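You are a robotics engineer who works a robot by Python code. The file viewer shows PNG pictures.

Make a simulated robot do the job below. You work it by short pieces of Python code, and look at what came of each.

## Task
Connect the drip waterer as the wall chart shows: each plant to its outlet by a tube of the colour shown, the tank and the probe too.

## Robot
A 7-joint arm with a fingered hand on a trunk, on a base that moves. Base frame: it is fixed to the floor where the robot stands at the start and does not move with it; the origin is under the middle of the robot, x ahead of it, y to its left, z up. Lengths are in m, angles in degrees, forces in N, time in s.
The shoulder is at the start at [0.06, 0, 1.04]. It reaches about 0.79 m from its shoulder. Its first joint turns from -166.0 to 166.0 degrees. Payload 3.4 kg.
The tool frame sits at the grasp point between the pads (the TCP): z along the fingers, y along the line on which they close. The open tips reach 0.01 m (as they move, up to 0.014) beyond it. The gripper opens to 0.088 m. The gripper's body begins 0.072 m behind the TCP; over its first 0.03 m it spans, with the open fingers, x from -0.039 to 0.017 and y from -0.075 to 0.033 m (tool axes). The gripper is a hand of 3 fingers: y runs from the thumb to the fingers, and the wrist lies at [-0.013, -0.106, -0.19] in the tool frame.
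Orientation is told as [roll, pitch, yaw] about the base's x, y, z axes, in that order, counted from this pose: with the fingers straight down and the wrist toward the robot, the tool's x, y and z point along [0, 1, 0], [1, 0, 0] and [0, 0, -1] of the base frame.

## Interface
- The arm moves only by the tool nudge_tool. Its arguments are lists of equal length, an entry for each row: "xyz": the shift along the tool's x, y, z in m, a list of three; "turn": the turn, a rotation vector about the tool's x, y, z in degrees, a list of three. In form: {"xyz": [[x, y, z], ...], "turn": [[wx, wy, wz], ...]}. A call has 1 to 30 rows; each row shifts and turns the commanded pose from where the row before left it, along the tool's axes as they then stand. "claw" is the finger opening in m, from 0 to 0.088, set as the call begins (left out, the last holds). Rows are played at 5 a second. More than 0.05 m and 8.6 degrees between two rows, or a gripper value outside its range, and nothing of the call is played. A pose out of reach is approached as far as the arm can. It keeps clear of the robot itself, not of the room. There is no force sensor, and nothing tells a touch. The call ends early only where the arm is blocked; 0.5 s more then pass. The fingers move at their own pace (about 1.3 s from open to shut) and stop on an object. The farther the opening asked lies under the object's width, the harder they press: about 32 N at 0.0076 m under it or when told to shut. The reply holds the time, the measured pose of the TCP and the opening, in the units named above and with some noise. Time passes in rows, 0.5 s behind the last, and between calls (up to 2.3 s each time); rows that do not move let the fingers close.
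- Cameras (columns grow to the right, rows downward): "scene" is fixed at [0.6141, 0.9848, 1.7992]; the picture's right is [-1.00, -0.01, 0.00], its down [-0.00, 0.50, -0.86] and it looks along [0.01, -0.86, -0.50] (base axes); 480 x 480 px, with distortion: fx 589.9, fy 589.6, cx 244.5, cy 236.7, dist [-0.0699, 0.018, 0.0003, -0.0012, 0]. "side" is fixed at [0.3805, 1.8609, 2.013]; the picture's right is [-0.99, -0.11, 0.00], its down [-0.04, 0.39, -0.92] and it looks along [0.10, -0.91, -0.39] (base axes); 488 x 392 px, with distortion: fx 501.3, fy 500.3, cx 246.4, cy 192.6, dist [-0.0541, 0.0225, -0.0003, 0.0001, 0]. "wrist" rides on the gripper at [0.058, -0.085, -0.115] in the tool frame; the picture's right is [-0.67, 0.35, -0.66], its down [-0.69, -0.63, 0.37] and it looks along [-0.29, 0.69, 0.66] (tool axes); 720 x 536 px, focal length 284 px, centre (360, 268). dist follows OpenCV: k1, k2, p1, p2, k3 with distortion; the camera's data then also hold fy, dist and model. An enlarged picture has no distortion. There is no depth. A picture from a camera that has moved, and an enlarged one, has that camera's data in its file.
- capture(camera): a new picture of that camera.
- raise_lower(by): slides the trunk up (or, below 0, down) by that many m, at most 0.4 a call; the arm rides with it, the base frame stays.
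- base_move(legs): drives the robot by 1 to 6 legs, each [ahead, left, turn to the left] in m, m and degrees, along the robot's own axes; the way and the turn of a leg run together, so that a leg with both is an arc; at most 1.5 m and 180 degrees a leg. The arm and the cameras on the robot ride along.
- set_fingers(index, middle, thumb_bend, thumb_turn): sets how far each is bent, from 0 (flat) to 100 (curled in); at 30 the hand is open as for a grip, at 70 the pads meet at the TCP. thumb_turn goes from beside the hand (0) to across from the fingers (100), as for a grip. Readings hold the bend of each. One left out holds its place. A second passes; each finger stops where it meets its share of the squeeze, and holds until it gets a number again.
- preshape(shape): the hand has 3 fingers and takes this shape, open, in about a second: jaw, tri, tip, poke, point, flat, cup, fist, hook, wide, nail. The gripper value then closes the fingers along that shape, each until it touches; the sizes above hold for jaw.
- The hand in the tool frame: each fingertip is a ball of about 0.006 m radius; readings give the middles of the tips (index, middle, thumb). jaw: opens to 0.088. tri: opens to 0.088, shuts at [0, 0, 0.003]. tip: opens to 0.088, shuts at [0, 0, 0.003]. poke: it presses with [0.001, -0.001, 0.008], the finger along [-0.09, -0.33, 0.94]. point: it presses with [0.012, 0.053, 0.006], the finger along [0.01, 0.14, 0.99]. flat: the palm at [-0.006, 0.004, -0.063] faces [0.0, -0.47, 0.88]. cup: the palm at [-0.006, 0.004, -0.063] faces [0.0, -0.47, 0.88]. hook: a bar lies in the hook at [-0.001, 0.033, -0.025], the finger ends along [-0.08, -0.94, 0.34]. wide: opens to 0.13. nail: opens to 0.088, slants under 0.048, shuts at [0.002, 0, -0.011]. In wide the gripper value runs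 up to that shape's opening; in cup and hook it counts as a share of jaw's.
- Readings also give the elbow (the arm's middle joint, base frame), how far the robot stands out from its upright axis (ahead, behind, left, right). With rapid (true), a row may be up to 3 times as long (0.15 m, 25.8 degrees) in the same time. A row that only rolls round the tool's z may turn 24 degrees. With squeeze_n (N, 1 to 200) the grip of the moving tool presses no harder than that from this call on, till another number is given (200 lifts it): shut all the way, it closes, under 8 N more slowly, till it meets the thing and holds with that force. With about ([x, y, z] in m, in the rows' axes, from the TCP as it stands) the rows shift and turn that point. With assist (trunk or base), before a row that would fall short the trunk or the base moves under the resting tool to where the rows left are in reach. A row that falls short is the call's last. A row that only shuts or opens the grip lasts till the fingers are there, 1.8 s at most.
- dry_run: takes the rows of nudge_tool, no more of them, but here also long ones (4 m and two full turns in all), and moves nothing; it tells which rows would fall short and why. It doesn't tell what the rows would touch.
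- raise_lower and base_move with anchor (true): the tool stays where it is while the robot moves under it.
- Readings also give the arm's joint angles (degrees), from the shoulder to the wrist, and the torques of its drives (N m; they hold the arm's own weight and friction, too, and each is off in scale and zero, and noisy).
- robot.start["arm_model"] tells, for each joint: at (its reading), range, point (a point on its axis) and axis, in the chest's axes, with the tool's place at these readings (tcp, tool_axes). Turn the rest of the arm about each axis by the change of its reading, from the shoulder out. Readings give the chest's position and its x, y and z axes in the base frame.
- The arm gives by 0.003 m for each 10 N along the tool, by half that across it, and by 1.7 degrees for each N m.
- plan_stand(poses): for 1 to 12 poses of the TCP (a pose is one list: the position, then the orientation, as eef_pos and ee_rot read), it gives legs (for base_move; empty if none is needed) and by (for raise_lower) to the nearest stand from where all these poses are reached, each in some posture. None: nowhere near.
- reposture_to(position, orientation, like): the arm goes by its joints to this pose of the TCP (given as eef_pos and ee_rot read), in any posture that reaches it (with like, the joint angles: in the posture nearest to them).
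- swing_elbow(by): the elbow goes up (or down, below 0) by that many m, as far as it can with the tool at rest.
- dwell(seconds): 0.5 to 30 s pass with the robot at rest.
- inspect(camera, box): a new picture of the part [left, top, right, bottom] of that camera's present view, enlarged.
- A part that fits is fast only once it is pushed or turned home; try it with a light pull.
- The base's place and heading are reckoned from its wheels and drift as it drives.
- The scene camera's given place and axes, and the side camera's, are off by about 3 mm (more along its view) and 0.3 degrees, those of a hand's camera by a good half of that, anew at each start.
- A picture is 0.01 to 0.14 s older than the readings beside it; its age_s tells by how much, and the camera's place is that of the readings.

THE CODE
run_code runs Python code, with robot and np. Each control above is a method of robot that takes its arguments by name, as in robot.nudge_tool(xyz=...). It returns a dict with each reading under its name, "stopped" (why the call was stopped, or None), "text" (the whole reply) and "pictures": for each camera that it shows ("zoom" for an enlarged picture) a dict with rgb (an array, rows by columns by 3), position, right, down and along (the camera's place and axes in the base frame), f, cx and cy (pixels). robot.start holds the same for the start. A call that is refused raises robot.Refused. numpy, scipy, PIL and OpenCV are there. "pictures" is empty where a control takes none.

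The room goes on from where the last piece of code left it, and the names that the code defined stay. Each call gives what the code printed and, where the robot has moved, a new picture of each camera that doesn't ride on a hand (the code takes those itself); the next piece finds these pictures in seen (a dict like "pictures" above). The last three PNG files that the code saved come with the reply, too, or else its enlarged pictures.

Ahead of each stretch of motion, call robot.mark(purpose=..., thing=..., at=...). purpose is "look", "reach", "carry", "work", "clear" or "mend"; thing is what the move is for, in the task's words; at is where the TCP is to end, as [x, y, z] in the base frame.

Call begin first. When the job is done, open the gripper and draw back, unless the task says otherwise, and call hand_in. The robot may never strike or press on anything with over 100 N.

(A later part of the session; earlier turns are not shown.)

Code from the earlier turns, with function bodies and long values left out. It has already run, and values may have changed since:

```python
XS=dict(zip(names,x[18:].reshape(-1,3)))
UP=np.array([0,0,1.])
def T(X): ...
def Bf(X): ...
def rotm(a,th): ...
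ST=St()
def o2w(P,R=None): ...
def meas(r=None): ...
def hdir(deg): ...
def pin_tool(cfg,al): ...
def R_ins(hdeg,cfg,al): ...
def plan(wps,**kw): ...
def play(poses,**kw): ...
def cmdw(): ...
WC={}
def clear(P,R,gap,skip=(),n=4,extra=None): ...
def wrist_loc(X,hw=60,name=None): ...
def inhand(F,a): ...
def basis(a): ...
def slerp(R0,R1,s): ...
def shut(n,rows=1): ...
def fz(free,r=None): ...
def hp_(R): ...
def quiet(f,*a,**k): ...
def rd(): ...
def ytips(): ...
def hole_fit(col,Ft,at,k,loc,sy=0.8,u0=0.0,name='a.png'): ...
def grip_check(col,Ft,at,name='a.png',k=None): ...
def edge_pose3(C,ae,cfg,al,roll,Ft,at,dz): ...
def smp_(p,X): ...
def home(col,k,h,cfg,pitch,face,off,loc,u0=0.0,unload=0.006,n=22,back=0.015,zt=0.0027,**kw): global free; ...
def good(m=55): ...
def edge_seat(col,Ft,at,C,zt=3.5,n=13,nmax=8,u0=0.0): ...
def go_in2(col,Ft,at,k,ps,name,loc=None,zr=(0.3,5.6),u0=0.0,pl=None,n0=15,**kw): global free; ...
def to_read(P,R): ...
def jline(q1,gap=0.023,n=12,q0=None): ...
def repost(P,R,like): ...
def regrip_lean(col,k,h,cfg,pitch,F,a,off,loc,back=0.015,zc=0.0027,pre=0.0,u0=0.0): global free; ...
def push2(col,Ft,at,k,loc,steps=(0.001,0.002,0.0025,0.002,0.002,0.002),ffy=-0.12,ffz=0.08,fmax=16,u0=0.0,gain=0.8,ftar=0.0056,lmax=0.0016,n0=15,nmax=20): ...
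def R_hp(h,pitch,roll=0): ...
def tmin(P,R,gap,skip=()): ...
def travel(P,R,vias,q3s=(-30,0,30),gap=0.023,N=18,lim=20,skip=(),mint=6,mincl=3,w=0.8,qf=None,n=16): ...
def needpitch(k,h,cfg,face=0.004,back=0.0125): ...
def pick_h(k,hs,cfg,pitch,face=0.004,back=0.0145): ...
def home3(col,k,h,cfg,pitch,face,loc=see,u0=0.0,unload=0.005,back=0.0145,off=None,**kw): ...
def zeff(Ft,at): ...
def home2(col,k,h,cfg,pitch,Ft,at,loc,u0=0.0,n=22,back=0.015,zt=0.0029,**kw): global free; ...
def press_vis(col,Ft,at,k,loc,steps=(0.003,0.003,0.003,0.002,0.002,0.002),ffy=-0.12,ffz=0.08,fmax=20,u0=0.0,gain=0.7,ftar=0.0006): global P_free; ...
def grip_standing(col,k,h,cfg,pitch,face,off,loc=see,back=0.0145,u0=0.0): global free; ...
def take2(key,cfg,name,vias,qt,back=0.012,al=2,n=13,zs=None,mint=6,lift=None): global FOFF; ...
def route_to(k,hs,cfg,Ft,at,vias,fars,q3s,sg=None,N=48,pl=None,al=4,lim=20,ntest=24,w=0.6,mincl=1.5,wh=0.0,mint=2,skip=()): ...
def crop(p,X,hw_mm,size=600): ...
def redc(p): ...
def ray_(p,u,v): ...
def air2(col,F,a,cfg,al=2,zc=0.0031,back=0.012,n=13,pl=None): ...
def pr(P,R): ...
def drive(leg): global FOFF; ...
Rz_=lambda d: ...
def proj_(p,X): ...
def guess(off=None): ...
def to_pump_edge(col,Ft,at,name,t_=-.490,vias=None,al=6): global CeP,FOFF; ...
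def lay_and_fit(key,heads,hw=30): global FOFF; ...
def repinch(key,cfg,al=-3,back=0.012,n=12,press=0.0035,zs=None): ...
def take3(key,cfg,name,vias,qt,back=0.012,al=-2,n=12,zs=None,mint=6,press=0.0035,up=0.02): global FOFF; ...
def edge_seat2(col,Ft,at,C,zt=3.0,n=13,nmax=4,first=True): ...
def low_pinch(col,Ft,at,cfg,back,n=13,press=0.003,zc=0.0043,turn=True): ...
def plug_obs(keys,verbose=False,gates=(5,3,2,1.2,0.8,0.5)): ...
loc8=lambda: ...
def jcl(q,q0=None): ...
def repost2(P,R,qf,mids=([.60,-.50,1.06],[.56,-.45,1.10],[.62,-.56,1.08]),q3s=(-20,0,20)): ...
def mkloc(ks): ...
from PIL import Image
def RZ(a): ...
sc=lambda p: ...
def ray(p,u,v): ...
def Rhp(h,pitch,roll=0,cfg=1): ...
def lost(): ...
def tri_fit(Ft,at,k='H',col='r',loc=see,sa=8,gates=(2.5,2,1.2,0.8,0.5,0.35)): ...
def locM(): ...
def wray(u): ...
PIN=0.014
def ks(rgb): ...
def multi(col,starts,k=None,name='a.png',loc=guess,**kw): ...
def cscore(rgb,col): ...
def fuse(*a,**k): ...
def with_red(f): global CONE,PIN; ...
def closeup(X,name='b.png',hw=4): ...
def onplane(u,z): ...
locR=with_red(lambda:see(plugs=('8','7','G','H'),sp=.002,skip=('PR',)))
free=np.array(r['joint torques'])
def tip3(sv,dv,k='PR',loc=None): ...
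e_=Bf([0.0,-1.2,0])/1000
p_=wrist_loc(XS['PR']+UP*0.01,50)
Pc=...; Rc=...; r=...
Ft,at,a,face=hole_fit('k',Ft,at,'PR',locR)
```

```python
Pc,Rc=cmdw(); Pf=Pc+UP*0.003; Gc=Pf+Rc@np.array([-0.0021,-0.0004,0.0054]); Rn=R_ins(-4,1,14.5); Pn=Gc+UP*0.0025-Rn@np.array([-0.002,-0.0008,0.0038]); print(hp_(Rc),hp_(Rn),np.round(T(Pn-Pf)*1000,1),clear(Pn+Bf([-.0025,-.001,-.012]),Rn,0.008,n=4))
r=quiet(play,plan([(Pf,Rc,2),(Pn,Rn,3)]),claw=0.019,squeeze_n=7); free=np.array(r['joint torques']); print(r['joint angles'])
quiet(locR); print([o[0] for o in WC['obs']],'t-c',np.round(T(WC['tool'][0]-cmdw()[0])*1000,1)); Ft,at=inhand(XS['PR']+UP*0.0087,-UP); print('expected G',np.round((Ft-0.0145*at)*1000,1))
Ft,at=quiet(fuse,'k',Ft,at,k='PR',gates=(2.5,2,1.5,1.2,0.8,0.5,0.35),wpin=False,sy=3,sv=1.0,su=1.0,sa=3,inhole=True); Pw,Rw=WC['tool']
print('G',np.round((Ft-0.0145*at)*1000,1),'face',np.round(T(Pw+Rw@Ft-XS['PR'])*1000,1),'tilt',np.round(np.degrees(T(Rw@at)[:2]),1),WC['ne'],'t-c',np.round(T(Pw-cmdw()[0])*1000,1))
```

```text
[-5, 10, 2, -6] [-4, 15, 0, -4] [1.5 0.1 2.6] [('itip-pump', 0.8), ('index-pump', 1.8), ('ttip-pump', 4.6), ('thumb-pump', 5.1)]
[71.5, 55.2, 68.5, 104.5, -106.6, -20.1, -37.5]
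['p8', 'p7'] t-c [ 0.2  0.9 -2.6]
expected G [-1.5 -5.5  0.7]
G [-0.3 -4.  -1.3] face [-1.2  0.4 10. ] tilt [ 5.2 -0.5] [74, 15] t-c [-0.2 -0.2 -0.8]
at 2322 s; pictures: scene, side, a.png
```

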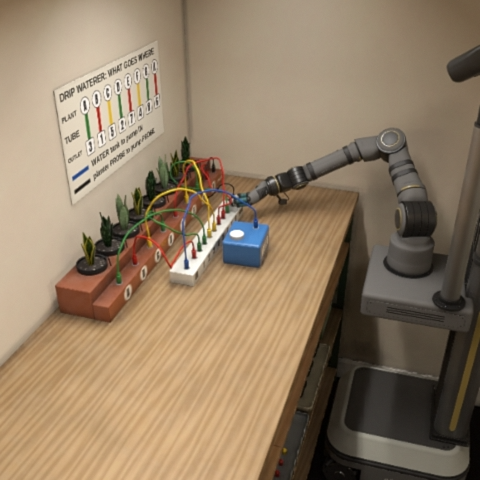

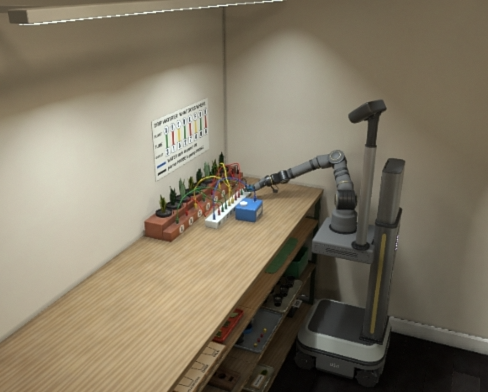

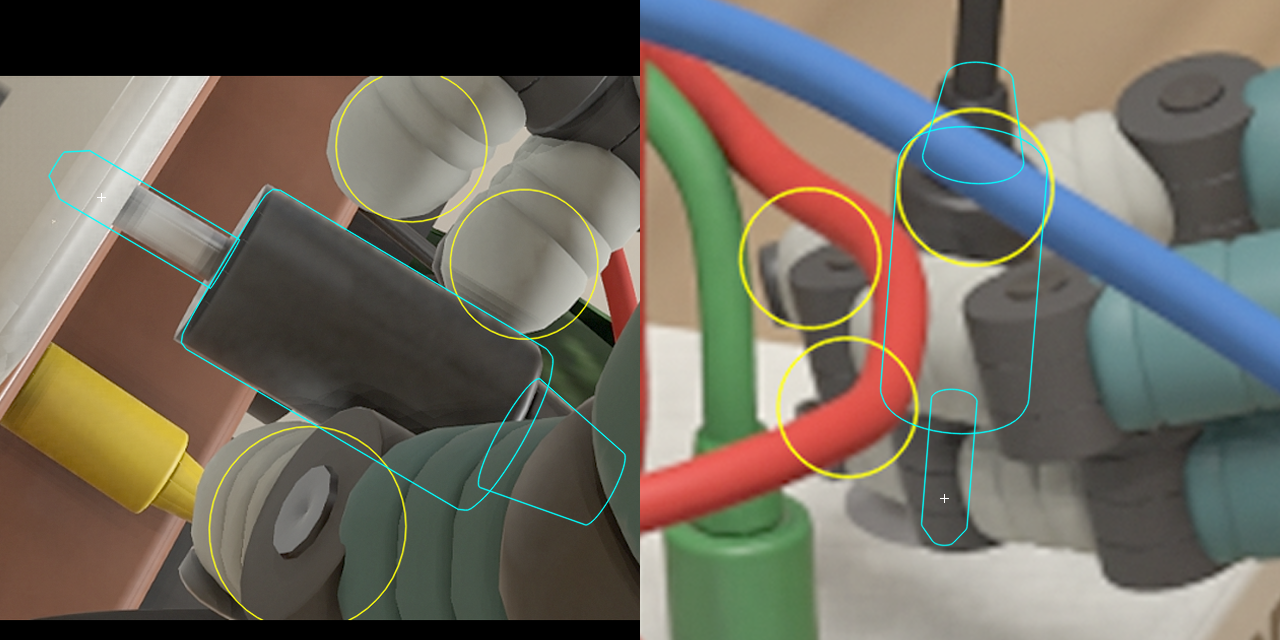

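```python
Pc,Rc=cmdw(); sh=Rc@np.array([0,-0.0035,-0.0044]); sh[2]=0.0003
r=quiet(play,plan([(Pc+sh,Rc,1.5)])); quiet(locR); print('t-c',np.round(T(WC['tool'][0]-cmdw()[0])*1000,1))
F0=Ft-Rc.T@sh; Ft,at=quiet(fuse,'k',F0,at,k='PR',gates=(2.5,2,1.5,1.2,0.8,0.5,0.35),wpin=False,sy=3,sv=1.0,su=1.0,sa=3,inhole=True); Pw,Rw=WC['tool']
print('G',np.round((Ft-0.0145*at)*1000,1),'face',np.round(T(Pw+Rw@Ft-XS['PR'])*1000,1),'tilt',np.round(np.degrees(T(Rw@at)[:2]),1),WC['ne'],'t-c',np.round(T(Pw-cmdw()[0])*1000,1))
```

```text
t-c [-0.5 -0.2 -2.4]
G [-1.5  0.3  4. ] face [-0.9  0.5  9. ] tilt [ 4.7 -1.1] [77, 13] t-c [-0.9 -0.7 -1.9]
at 2323 s; pictures: scene, side, a.png
```

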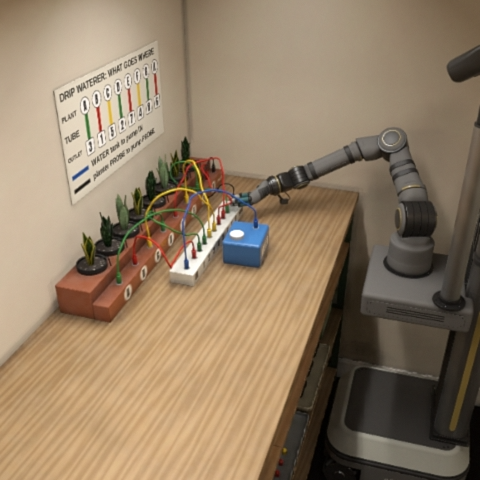

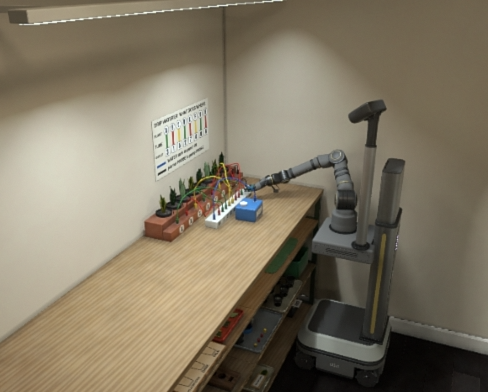

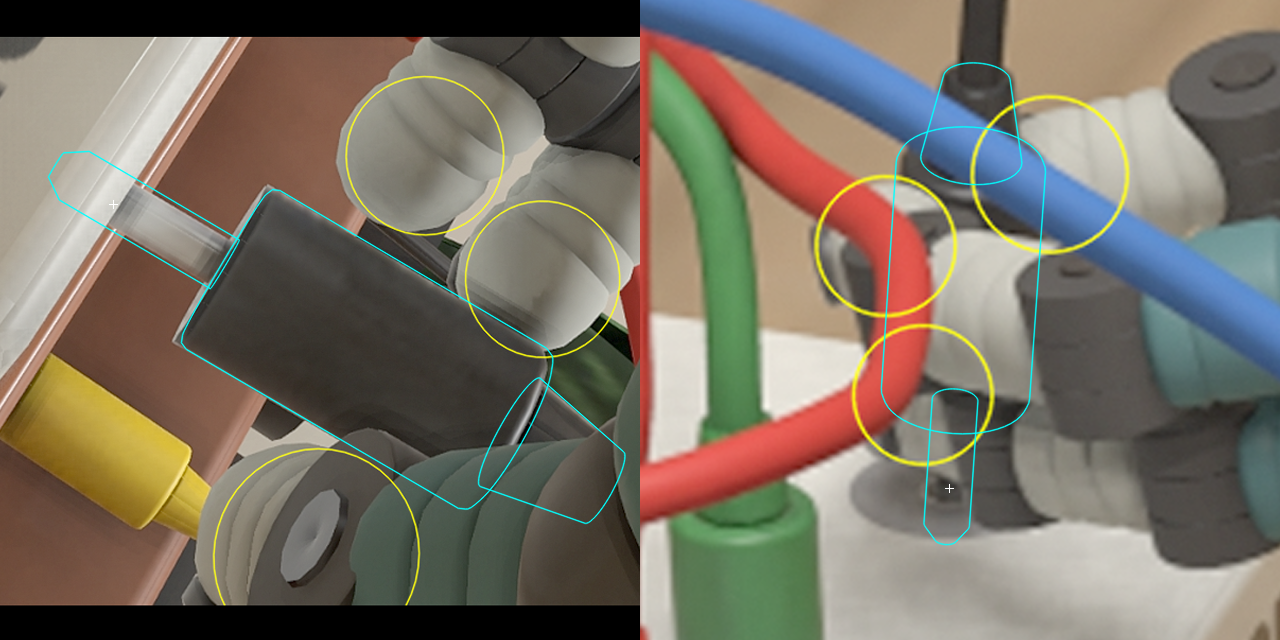

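```python
Pw,Rw=WC['tool']; Fw,aw=Pw+Rw@Ft,Rw@at; Pc,Rc=cmdw(); Gt=np.array([-0.0015,-0.0004,0.004]); Rn=R_ins(-4,1,12.3); Pn=Pc+Rc@Gt-Rn@Gt+Rc[:,1]*0.0007+hdir(-4)*0.0002
r=quiet(play,plan([(Pn,Rn,2)])); free=np.array(r['joint torques']); quiet(shut,8); quiet(shut,13)
r=quiet(play,plan([(Pn+hdir(-4)*0.0016,Rn,1.5)])); quiet(shut,18); print(ST.last['fingertips'],ST.last['finger_gap'],fz(free))
def hf(Ft,at):
    quiet(locR); Ft,at=quiet(fuse,'k',Ft,at,k='PR',gates=(2,1.5,1.2,0.8,0.5,0.35),wpin=False,sy=0.8,y0=ytips(),sv=0.8,su=1.0,sa=3,inhole=True); Pw,Rw=WC['tool']; a=Rw@at; face=(Pw+Rw@Ft-XS['PR'])[2]
    print('   face',round(face*1000,1),'tilt',np.round(np.degrees(T(a)[:2]),1),'Mt',np.round((Ft-0.012*at)*1000,1),'zeff',round(zeff(Ft,at)*1000,1),WC['ne'],[o[0] for o in WC['obs']],'t-c',np.round(T(Pw-cmdw()[0])*1000,1),clear(Pw,Rw,0.008,n=2)); return Ft,at,a,face
at=pin_tool(1,14); Ft=np.array([-0.0015,-0.0005,0.0037])+0.0145*at; Ft,at,a,face=hf(Ft,at)
```

```text
[[0.0063, 0.0077, 0.0033], [-0.0086, 0.0094, 0.0042], [0.0003, -0.009, 0.0033]] 0.005 [-2.6 -0.1  1.8]
   face 9.8 tilt [ 0.3 -0.5] Mt [-0.5 -0.9  6.6] zeff 6.8 [29, 16] ['p8', 'p7', 'pG'] t-c [-3.1 -0.3 -1.9] [('mid-plug8', 10.5), ('itip-pump', 11.1)]
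at 2328 s; pictures: scene, side, a.png
```

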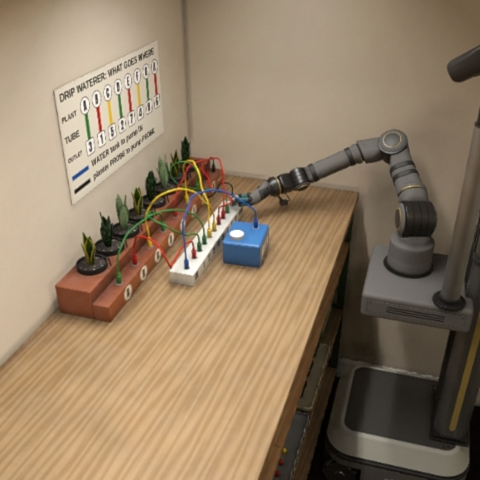

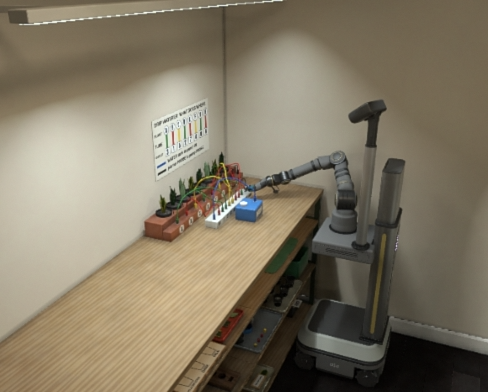

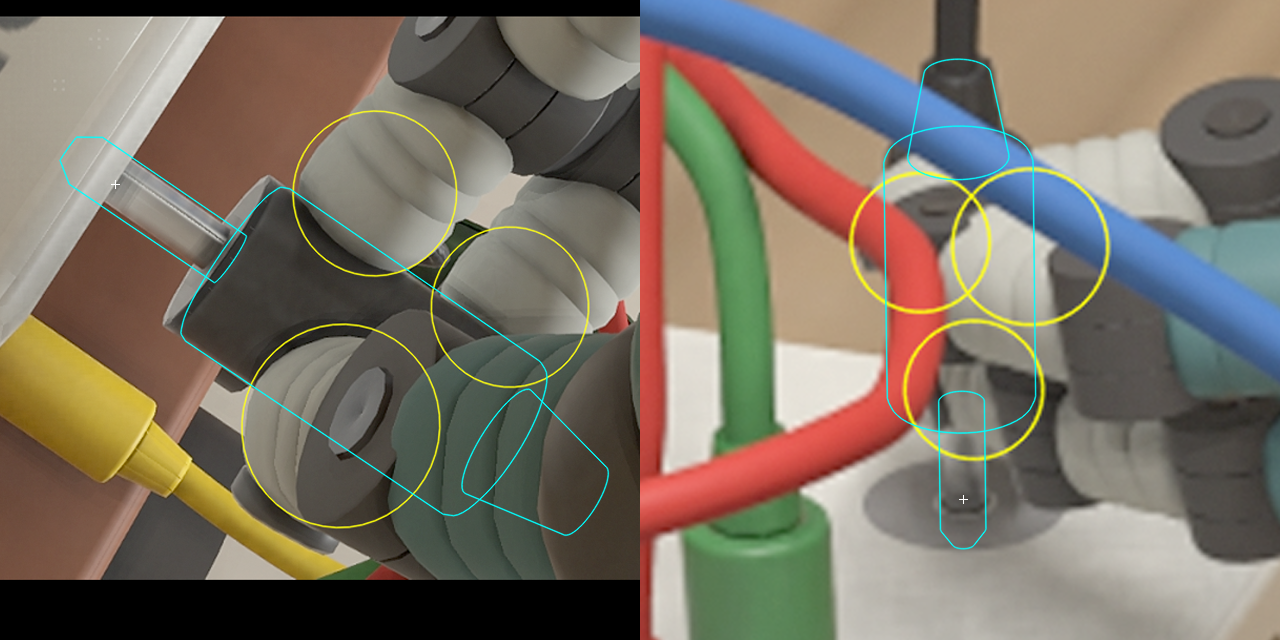

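```python
Pc,Rc=cmdw(); r=quiet(play,plan([(Pc,Rc,2),(Pc+hdir(-4)*0.0013,Rc,1.5)]),claw=0.017,squeeze_n=7); free=np.array(r['joint torques'])
quiet(locR); print([o[0] for o in WC['obs']],'t-c',np.round(T(WC['tool'][0]-cmdw()[0])*1000,1)); Ft,at=inhand(XS['PR']+UP*0.0085,-UP); print('expected G',np.round((Ft-0.0145*at)*1000,1))
Ft,at=quiet(fuse,'k',Ft,at,k='PR',gates=(2.5,2,1.5,1.2,0.8,0.5,0.35),wpin=False,sy=3,sv=1.0,su=1.0,sa=3,inhole=True); Pw,Rw=WC['tool']
print('G',np.round((Ft-0.0145*at)*1000,1),'face',np.round(T(Pw+Rw@Ft-XS['PR'])*1000,1),'tilt',np.round(np.degrees(T(Rw@at)[:2]),1),WC['ne'],'t-c',np.round(T(Pw-cmdw()[0])*1000,1))
```

```text
['p8', 'p7', 'pG'] t-c [-0.7 -0.4 -2.4]
expected G [-1.3 -1.3  2.8]
G [-1.8 -0.2  1.3] face [-0.5  0.5  9.6] tilt [ 3.  -2.3] [63, 2] t-c [-0.8 -0.6 -2.1]
at 2331 s; pictures: scene, side, a.png
```

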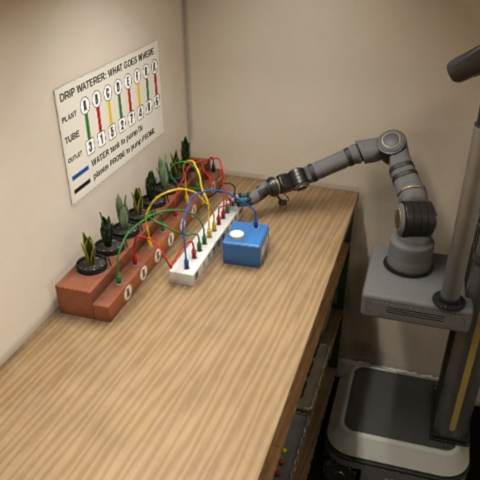

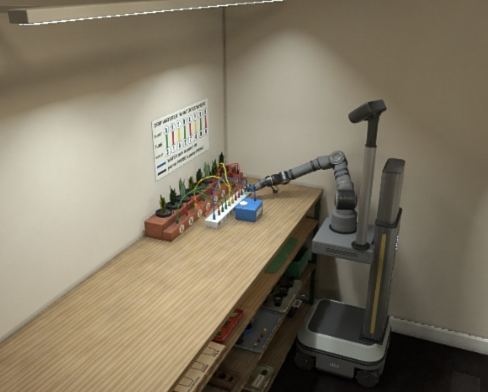

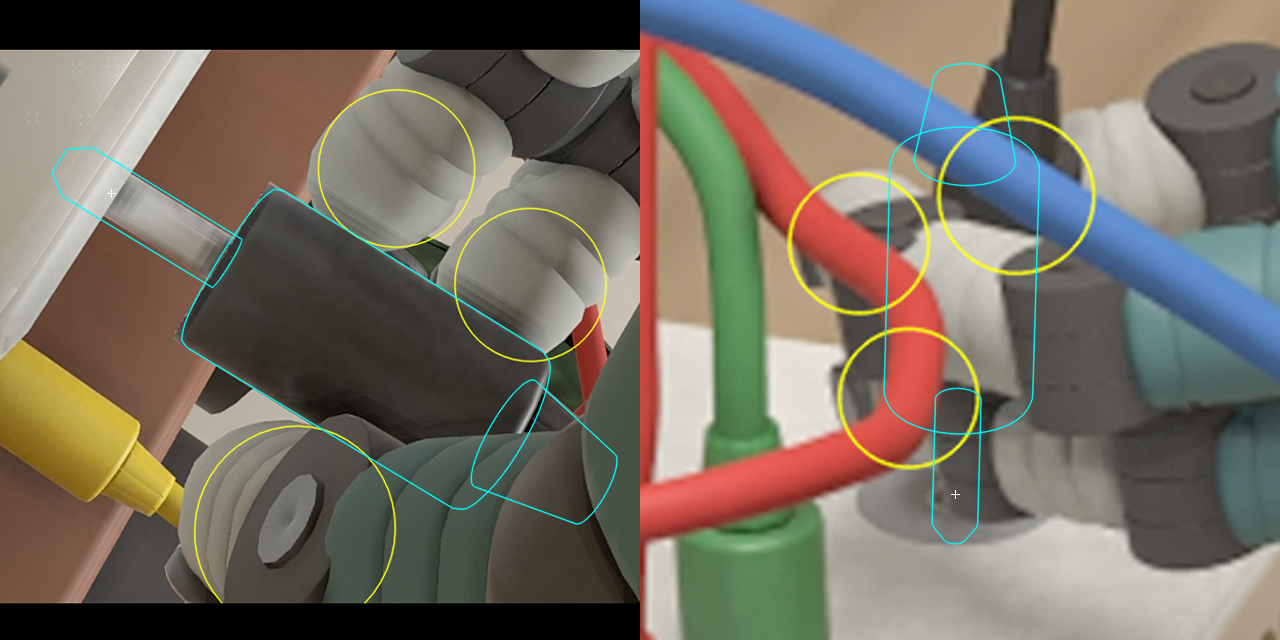

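```python
Pc,Rc=cmdw(); Gt=np.array([-0.0015,-0.0004,0.003]); Rn=R_ins(-4,1,9.5); Pn=Pc+Rc@Gt-Rn@Gt-hdir(-4)*0.0038-UP*0.0005
r=quiet(play,plan([(Pn,Rn,2)])); free=np.array(r['joint torques'])
def lean_fit(td,tt,face=0.009,back=0.014):
    quiet(locR); aw=-UP+Bf([np.tan(np.radians(td)),np.tan(np.radians(tt)),0]); aw/=np.linalg.norm(aw); Ft,at=inhand(XS['PR']-UP*0.001-aw*(face+0.001),aw); print([o[0] for o in WC['obs']],'t-c',np.round(T(WC['tool'][0]-cmdw()[0])*1000,1),'expected G',np.round((Ft-back*at)*1000,1))
    Ft,at=quiet(fuse,'k',Ft,at,k='PR',gates=(2.5,2,1.5,1.2,0.8,0.5,0.35),wpin=False,sy=3,sv=1.0,su=0.7,sa=4,inhole=True); Pw,Rw=WC['tool']
    print('G',np.round((Ft-back*at)*1000,1),'face',np.round(T(Pw+Rw@Ft-XS['PR'])*1000,1),'tilt',np.round(np.degrees(T(Rw@at)[:2]),1),WC['ne'],'t-c',np.round(T(Pw-cmdw()[0])*1000,1)); return Ft,at
Ft,at=lean_fit(9,1)
```

```text
['p8', 'p7', 'pG'] t-c [-0.7  0.4 -3. ] expected G [-2.2 -2.7  2.8]
G [-1.6 -2.3  3.2] face [-1.5 -0.4  9.4] tilt [8.8 1.3] [63, 28] t-c [-0.9 -0.3 -1.9]
at 2332 s; pictures: scene, side, a.png
```

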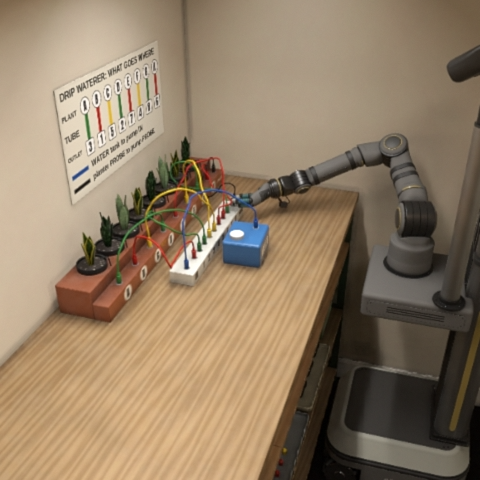

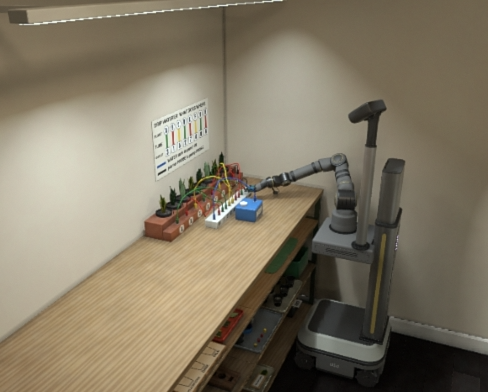

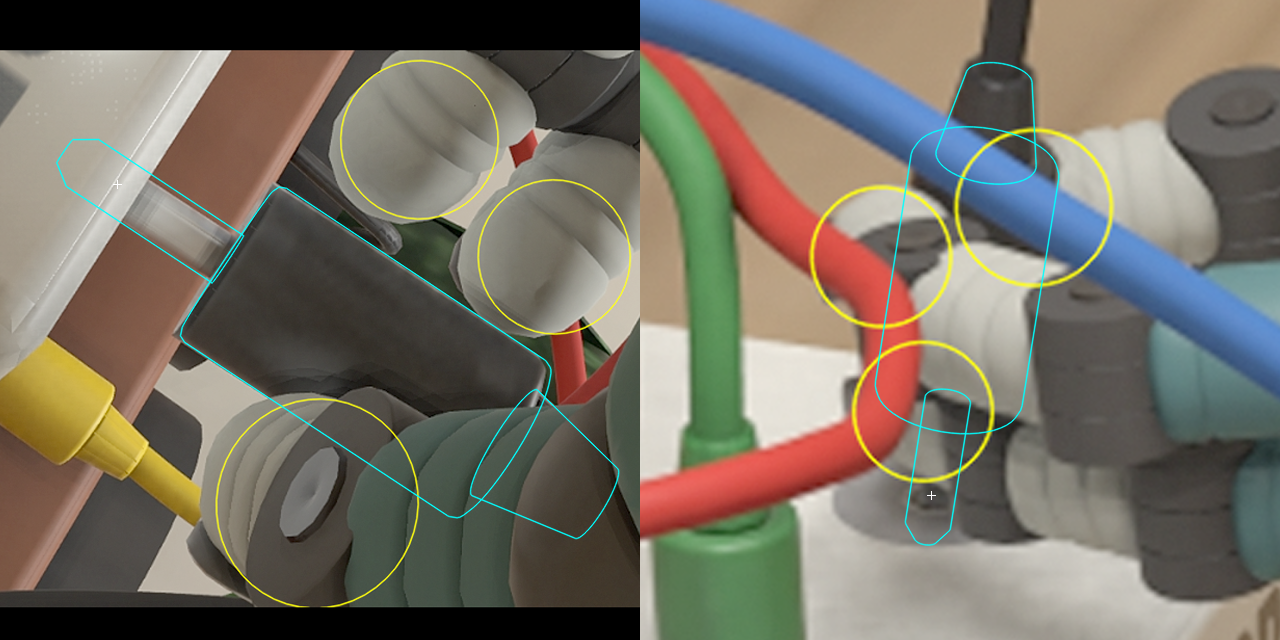

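```python
Pc,Rc=cmdw(); P1=Pc-Rc[:,1]*0.0012; r=quiet(play,plan([(P1,Rc,1)])); quiet(shut,8)
r=quiet(play,plan([(P1+hdir(-4)*0.0042+Bf([0,.0006,0]),Rc,2)]),claw=0.0,squeeze_n=12); print(r['fingertips'],r['finger_gap'],fz(free))
at=pin_tool(1,10); Ft=np.array([-0.0016,-0.0005,0.0036])+0.014*at; Ft,at,a,face=hf(Ft,at)
```

```text
[[0.0052, 0.0098, 0.003], [-0.0082, 0.0105, 0.0039], [-0.0008, -0.0099, 0.0024]] 0.0085 [-3.  -0.8  1.9]
   face 10.5 tilt [2.6 0.7] Mt [-1.4 -0.5  4. ] zeff 4.4 [24, 22] ['p8', 'p7', 'pG'] t-c [-3.4 -0.8 -2.3] [('cam-table', 9.4), ('itip-pump', 10.2)]
at 2334 s; pictures: scene, side, a.png
```

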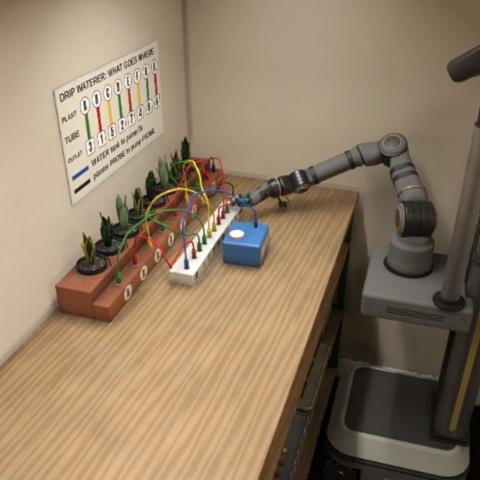

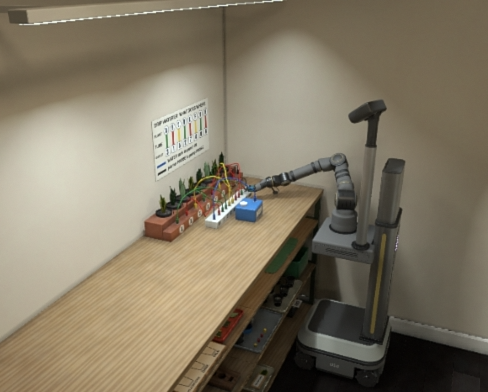

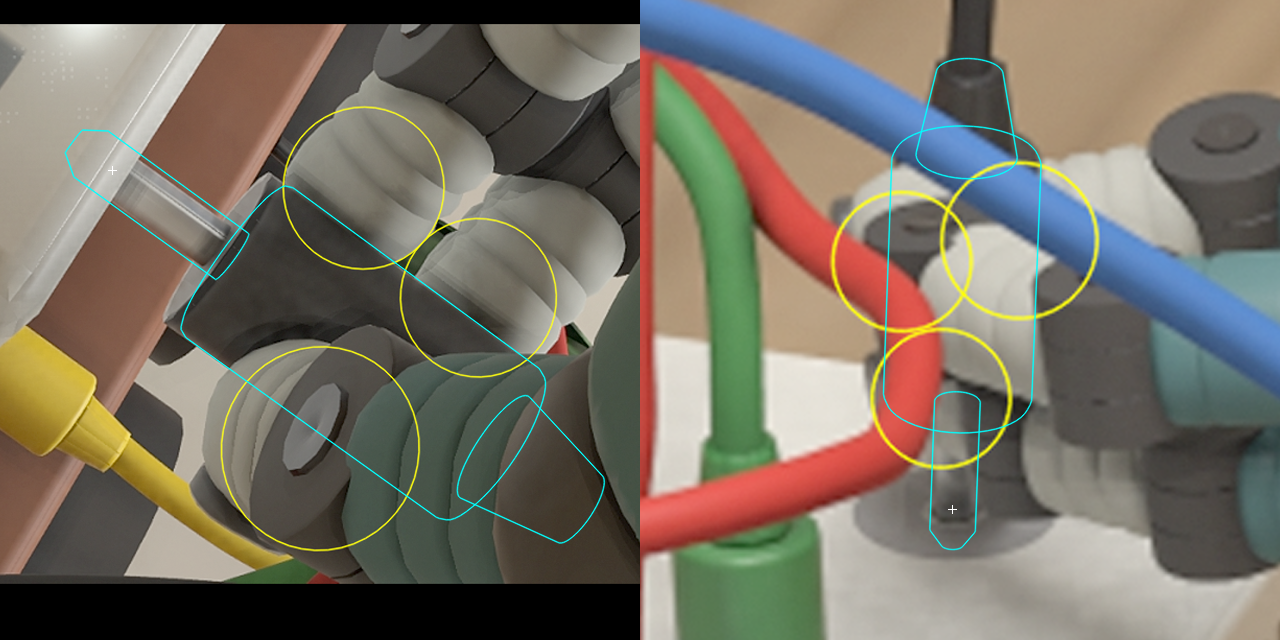

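```python
zs0=rd()[2]
def pushR(s,l=(0,0),n=None,dp=0.3):
    Pc,Rc=cmdw(); w_=Rc@np.array([-0.013,-0.106,-0.19]); ax=np.cross(w_,UP); ax/=np.linalg.norm(ax); hz=hdir(-4); kw=dict(claw=0.0,squeeze_n=n) if n else {}
    r=quiet(play,plan([(Pc+Bf([l[0],l[1],0])/1000+s*(-0.12*Rc[:,1]+0.08*hz-UP),rotm(ax,np.radians(s*1000*dp))@Rc,1.5)]),**kw); f=fz(free); print('push',s,'z',round((rd()[2]-zs0)*1000,1),rd(),f,np.round(np.array(r['fingertips'])*1000,1).tolist(),r['finger_gap'],hp_(o2w(*meas())[1]),r['stopped']); return f
f_=pushR(0.004,(0.8,0.3),n=16); f_=pushR(0.003)
Ft,at,a,face=hf(Ft,at)
```

```text
push 0.004 z -3.3 [ 0.8392 -0.4942  0.9406] [-2.7 -0.4  4.9] [[2.9, 9.7, 3.2], [-8.6, 9.9, 3.8], [-0.8, -9.9, 2.4]] 0.0081 [-4, 10, -1, -4] None
push 0.003 z -7.0 [ 0.841  -0.493   0.9369] [-4.2  0.1  5.6] [[4.7, 9.6, 3.3], [-8.6, 9.9, 3.8], [-0.8, -9.9, 2.4]] 0.0081 [-4, 11, -1, -4] None
   face 4.3 tilt [-1.  -3.5] Mt [-0.5 -1.4  2.8] zeff 3.0 [33, 21] ['p8', 'p7', 'pG'] t-c [-2.   2.3 -0.8] [('itip-pump', 4.5), ('index-pump', 4.9)]
at 2336 s; pictures: scene, side, a.png
```

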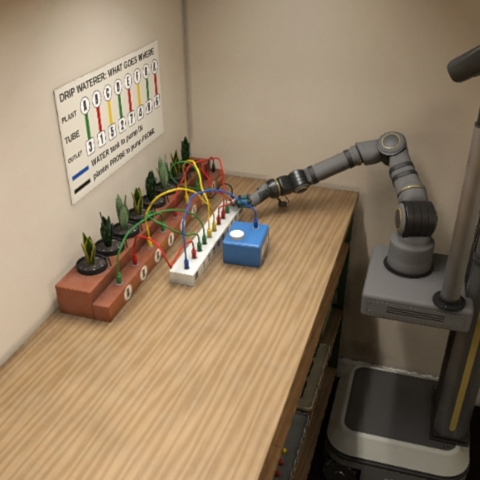

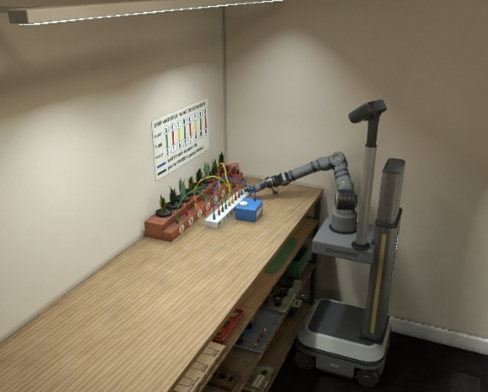

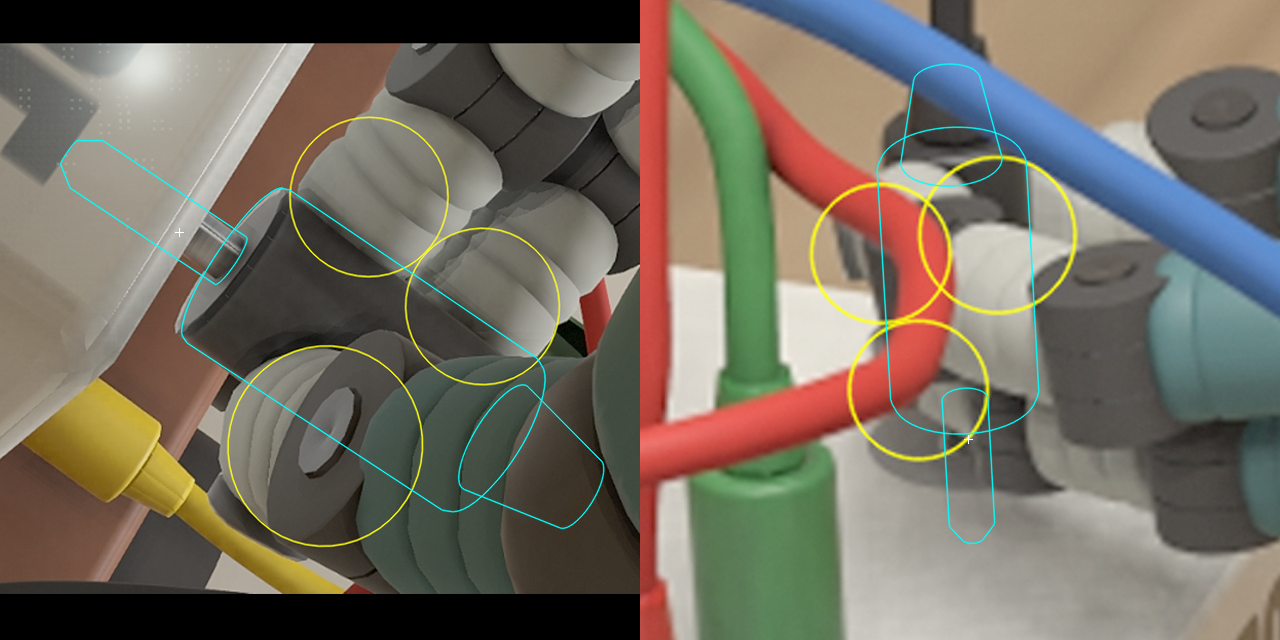

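```python
f_=pushR(0.003,(-0.2,-0.6),n=20); f_=pushR(0.003,(-0.2,-0.2))
if f_[2]<13: f_=pushR(0.002)
quiet(guess); p_=wrist_loc(XS['PR']+UP*0.01,50); Image.fromarray(p_['rgb']).save('a.png'); closeup(XS['PR']+UP*0.018)
```

```text
push 0.003 z -8.3 [ 0.8401 -0.495   0.9356] [-7.6  0.4  6.9] [[1.4, 8.6, 3.0], [-8.6, 9.9, 3.8], [-1.1, -10.0, 2.2]] 0.0077 [-4, 12, -1, -4] None
push 0.003 z -8.7 [ 0.8387 -0.4932  0.9352] [-8.2  0.5 11.6] [[1.4, 8.6, 3.0], [-8.6, 9.9, 3.8], [-2.1, -10.3, 1.7]] 0.0076 [-4, 13, -2, -4] None
push 0.002 z -10.4 [ 0.8391 -0.4938  0.9335] [-10.8   2.   15. ] [[1.4, 8.6, 3.0], [-8.6, 9.9, 3.8], [-1.8, -8.6, 1.4]] 0.0079 [-4, 13, -2, -4] None
at 2340 s; pictures: scene, side, a.png, b.png
```

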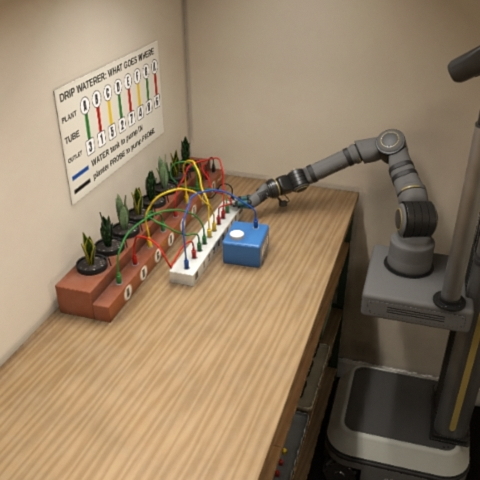

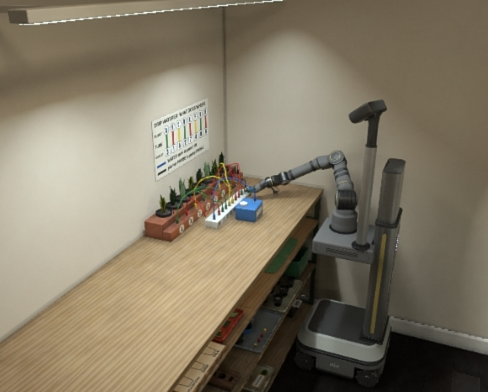

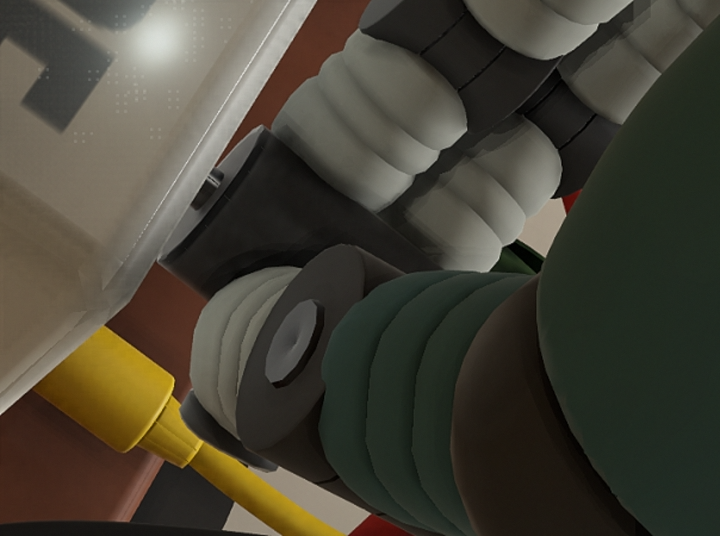

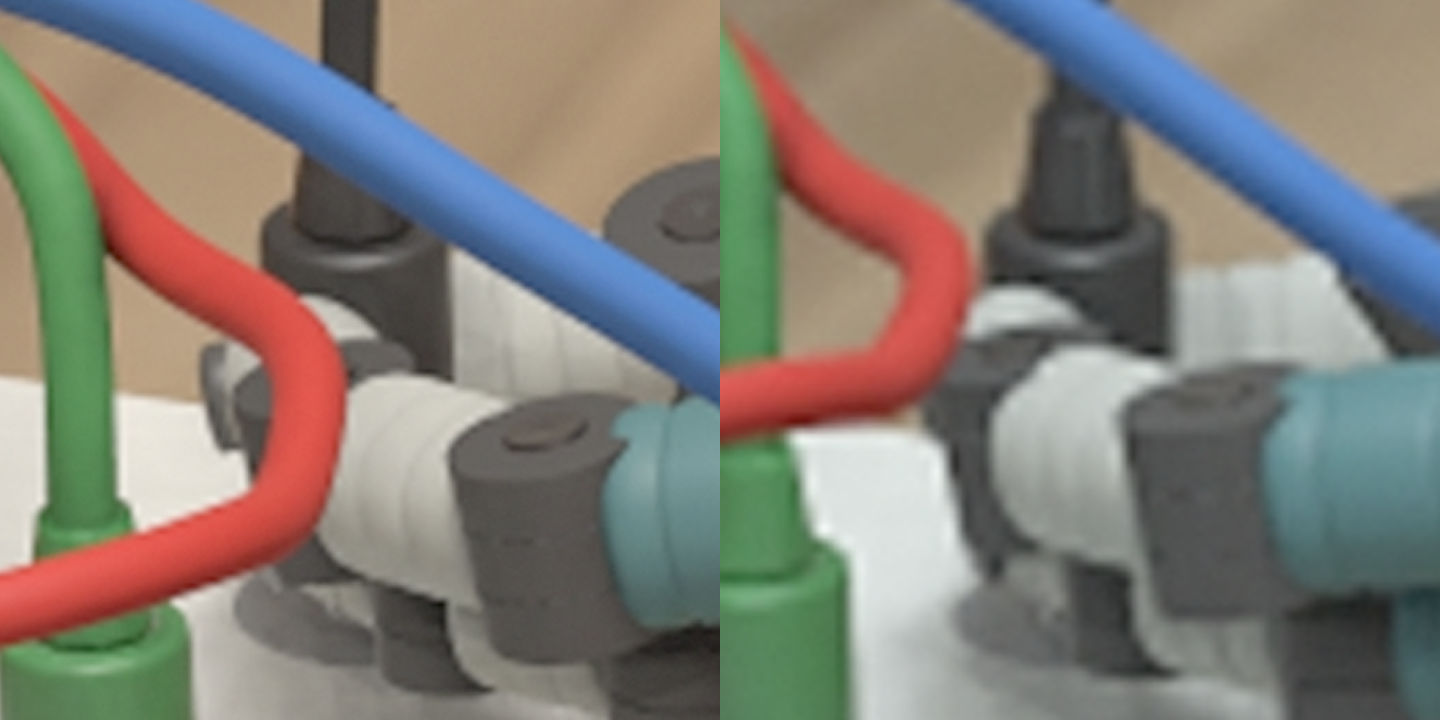

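```python
f_=pushR(0.0025,(-0.3,0),n=24)
quiet(guess); p_=wrist_loc(XS['PR']+UP*0.01,50); Image.fromarray(p_['rgb']).save('a.png'); closeup(XS['PR']+UP*0.018); print(clear(*WC['tool'],0.008,n=3))
```

```text
push 0.0025 z -12.2 [ 0.8389 -0.493   0.9317] [-15.2   2.   17.4] [[6.0, 9.1, 2.7], [-11.3, 9.9, 2.8], [-1.8, -8.6, 1.4]] 0.0068 [-4, 13, -2, -4] None
[('itip-pump', -7.8), ('index-pump', -7.1), ('ttip-pump', -3.2)]
at 2340 s; pictures: scene, side, a.png, b.png
```

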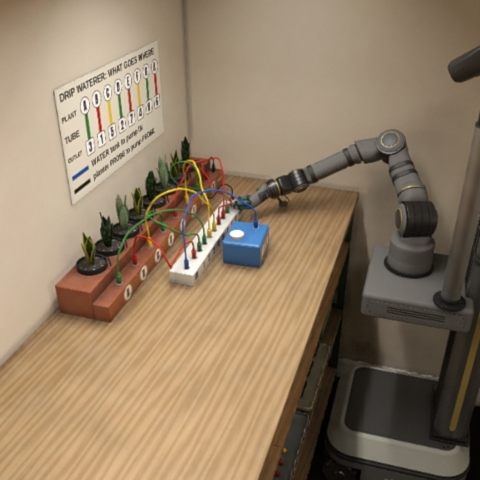

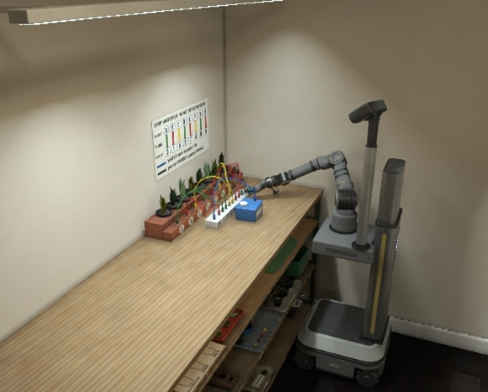

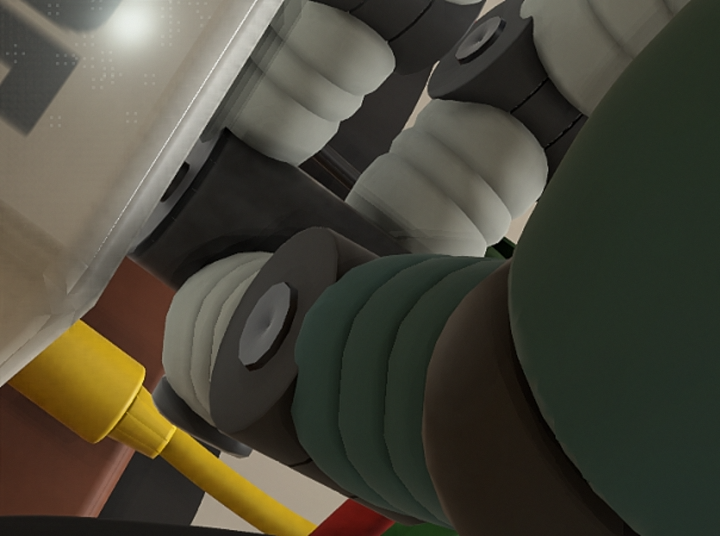

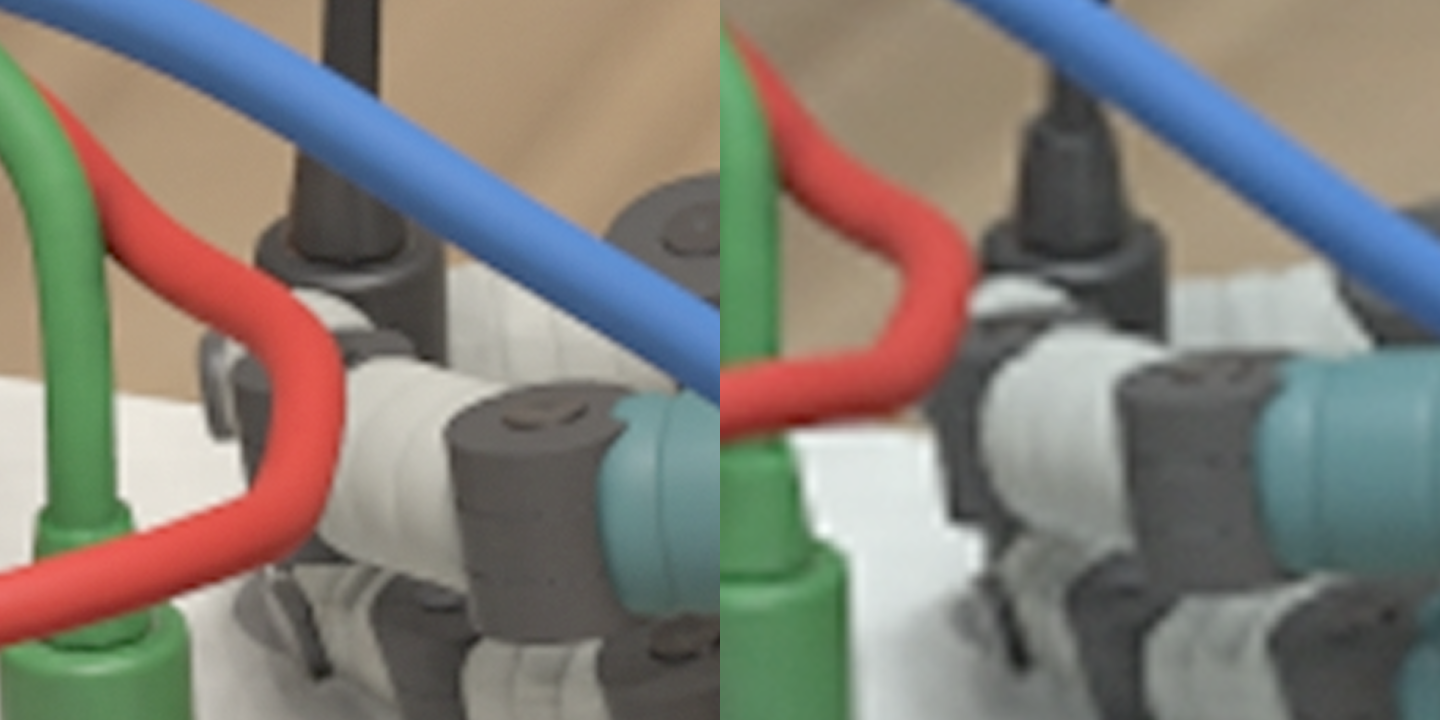

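```python
Pc,Rc=cmdw(); print(np.round(T(Pc),4)); Rn=R_ins(-4,1,11); Pn=Bf([.8398,-.4940,.9412])
r=quiet(play,plan([(Pc+UP*0.008,slerp(Rc,Rn,.5),2)]),claw=0.0,squeeze_n=10); r=quiet(play,plan([(Pc+UP*0.011,Rn,2),(Pn,Rn,2)]),claw=0.018,squeeze_n=7); free=np.array(r['joint torques']); print(rd())
Ft,at=lean_fit(0,0,face=0.003,back=0.017); closeup(XS['PR']+UP*0.018)
```

```text
[ 0.842  -0.4972  0.9263]
[ 0.84   -0.4931  0.9402]
['p8', 'p7', 'pG'] t-c [ 0.9  1.7 -3.9] expected G [-2.8 -3.3  1.5]
G [-0.5 -3.   1.7] face [-0.1  0.3  1.6] tilt [0.8 1.3] [60, 21] t-c [ 0.8  1.1 -3. ]
at 2343 s; pictures: scene, side, a.png, b.png
```

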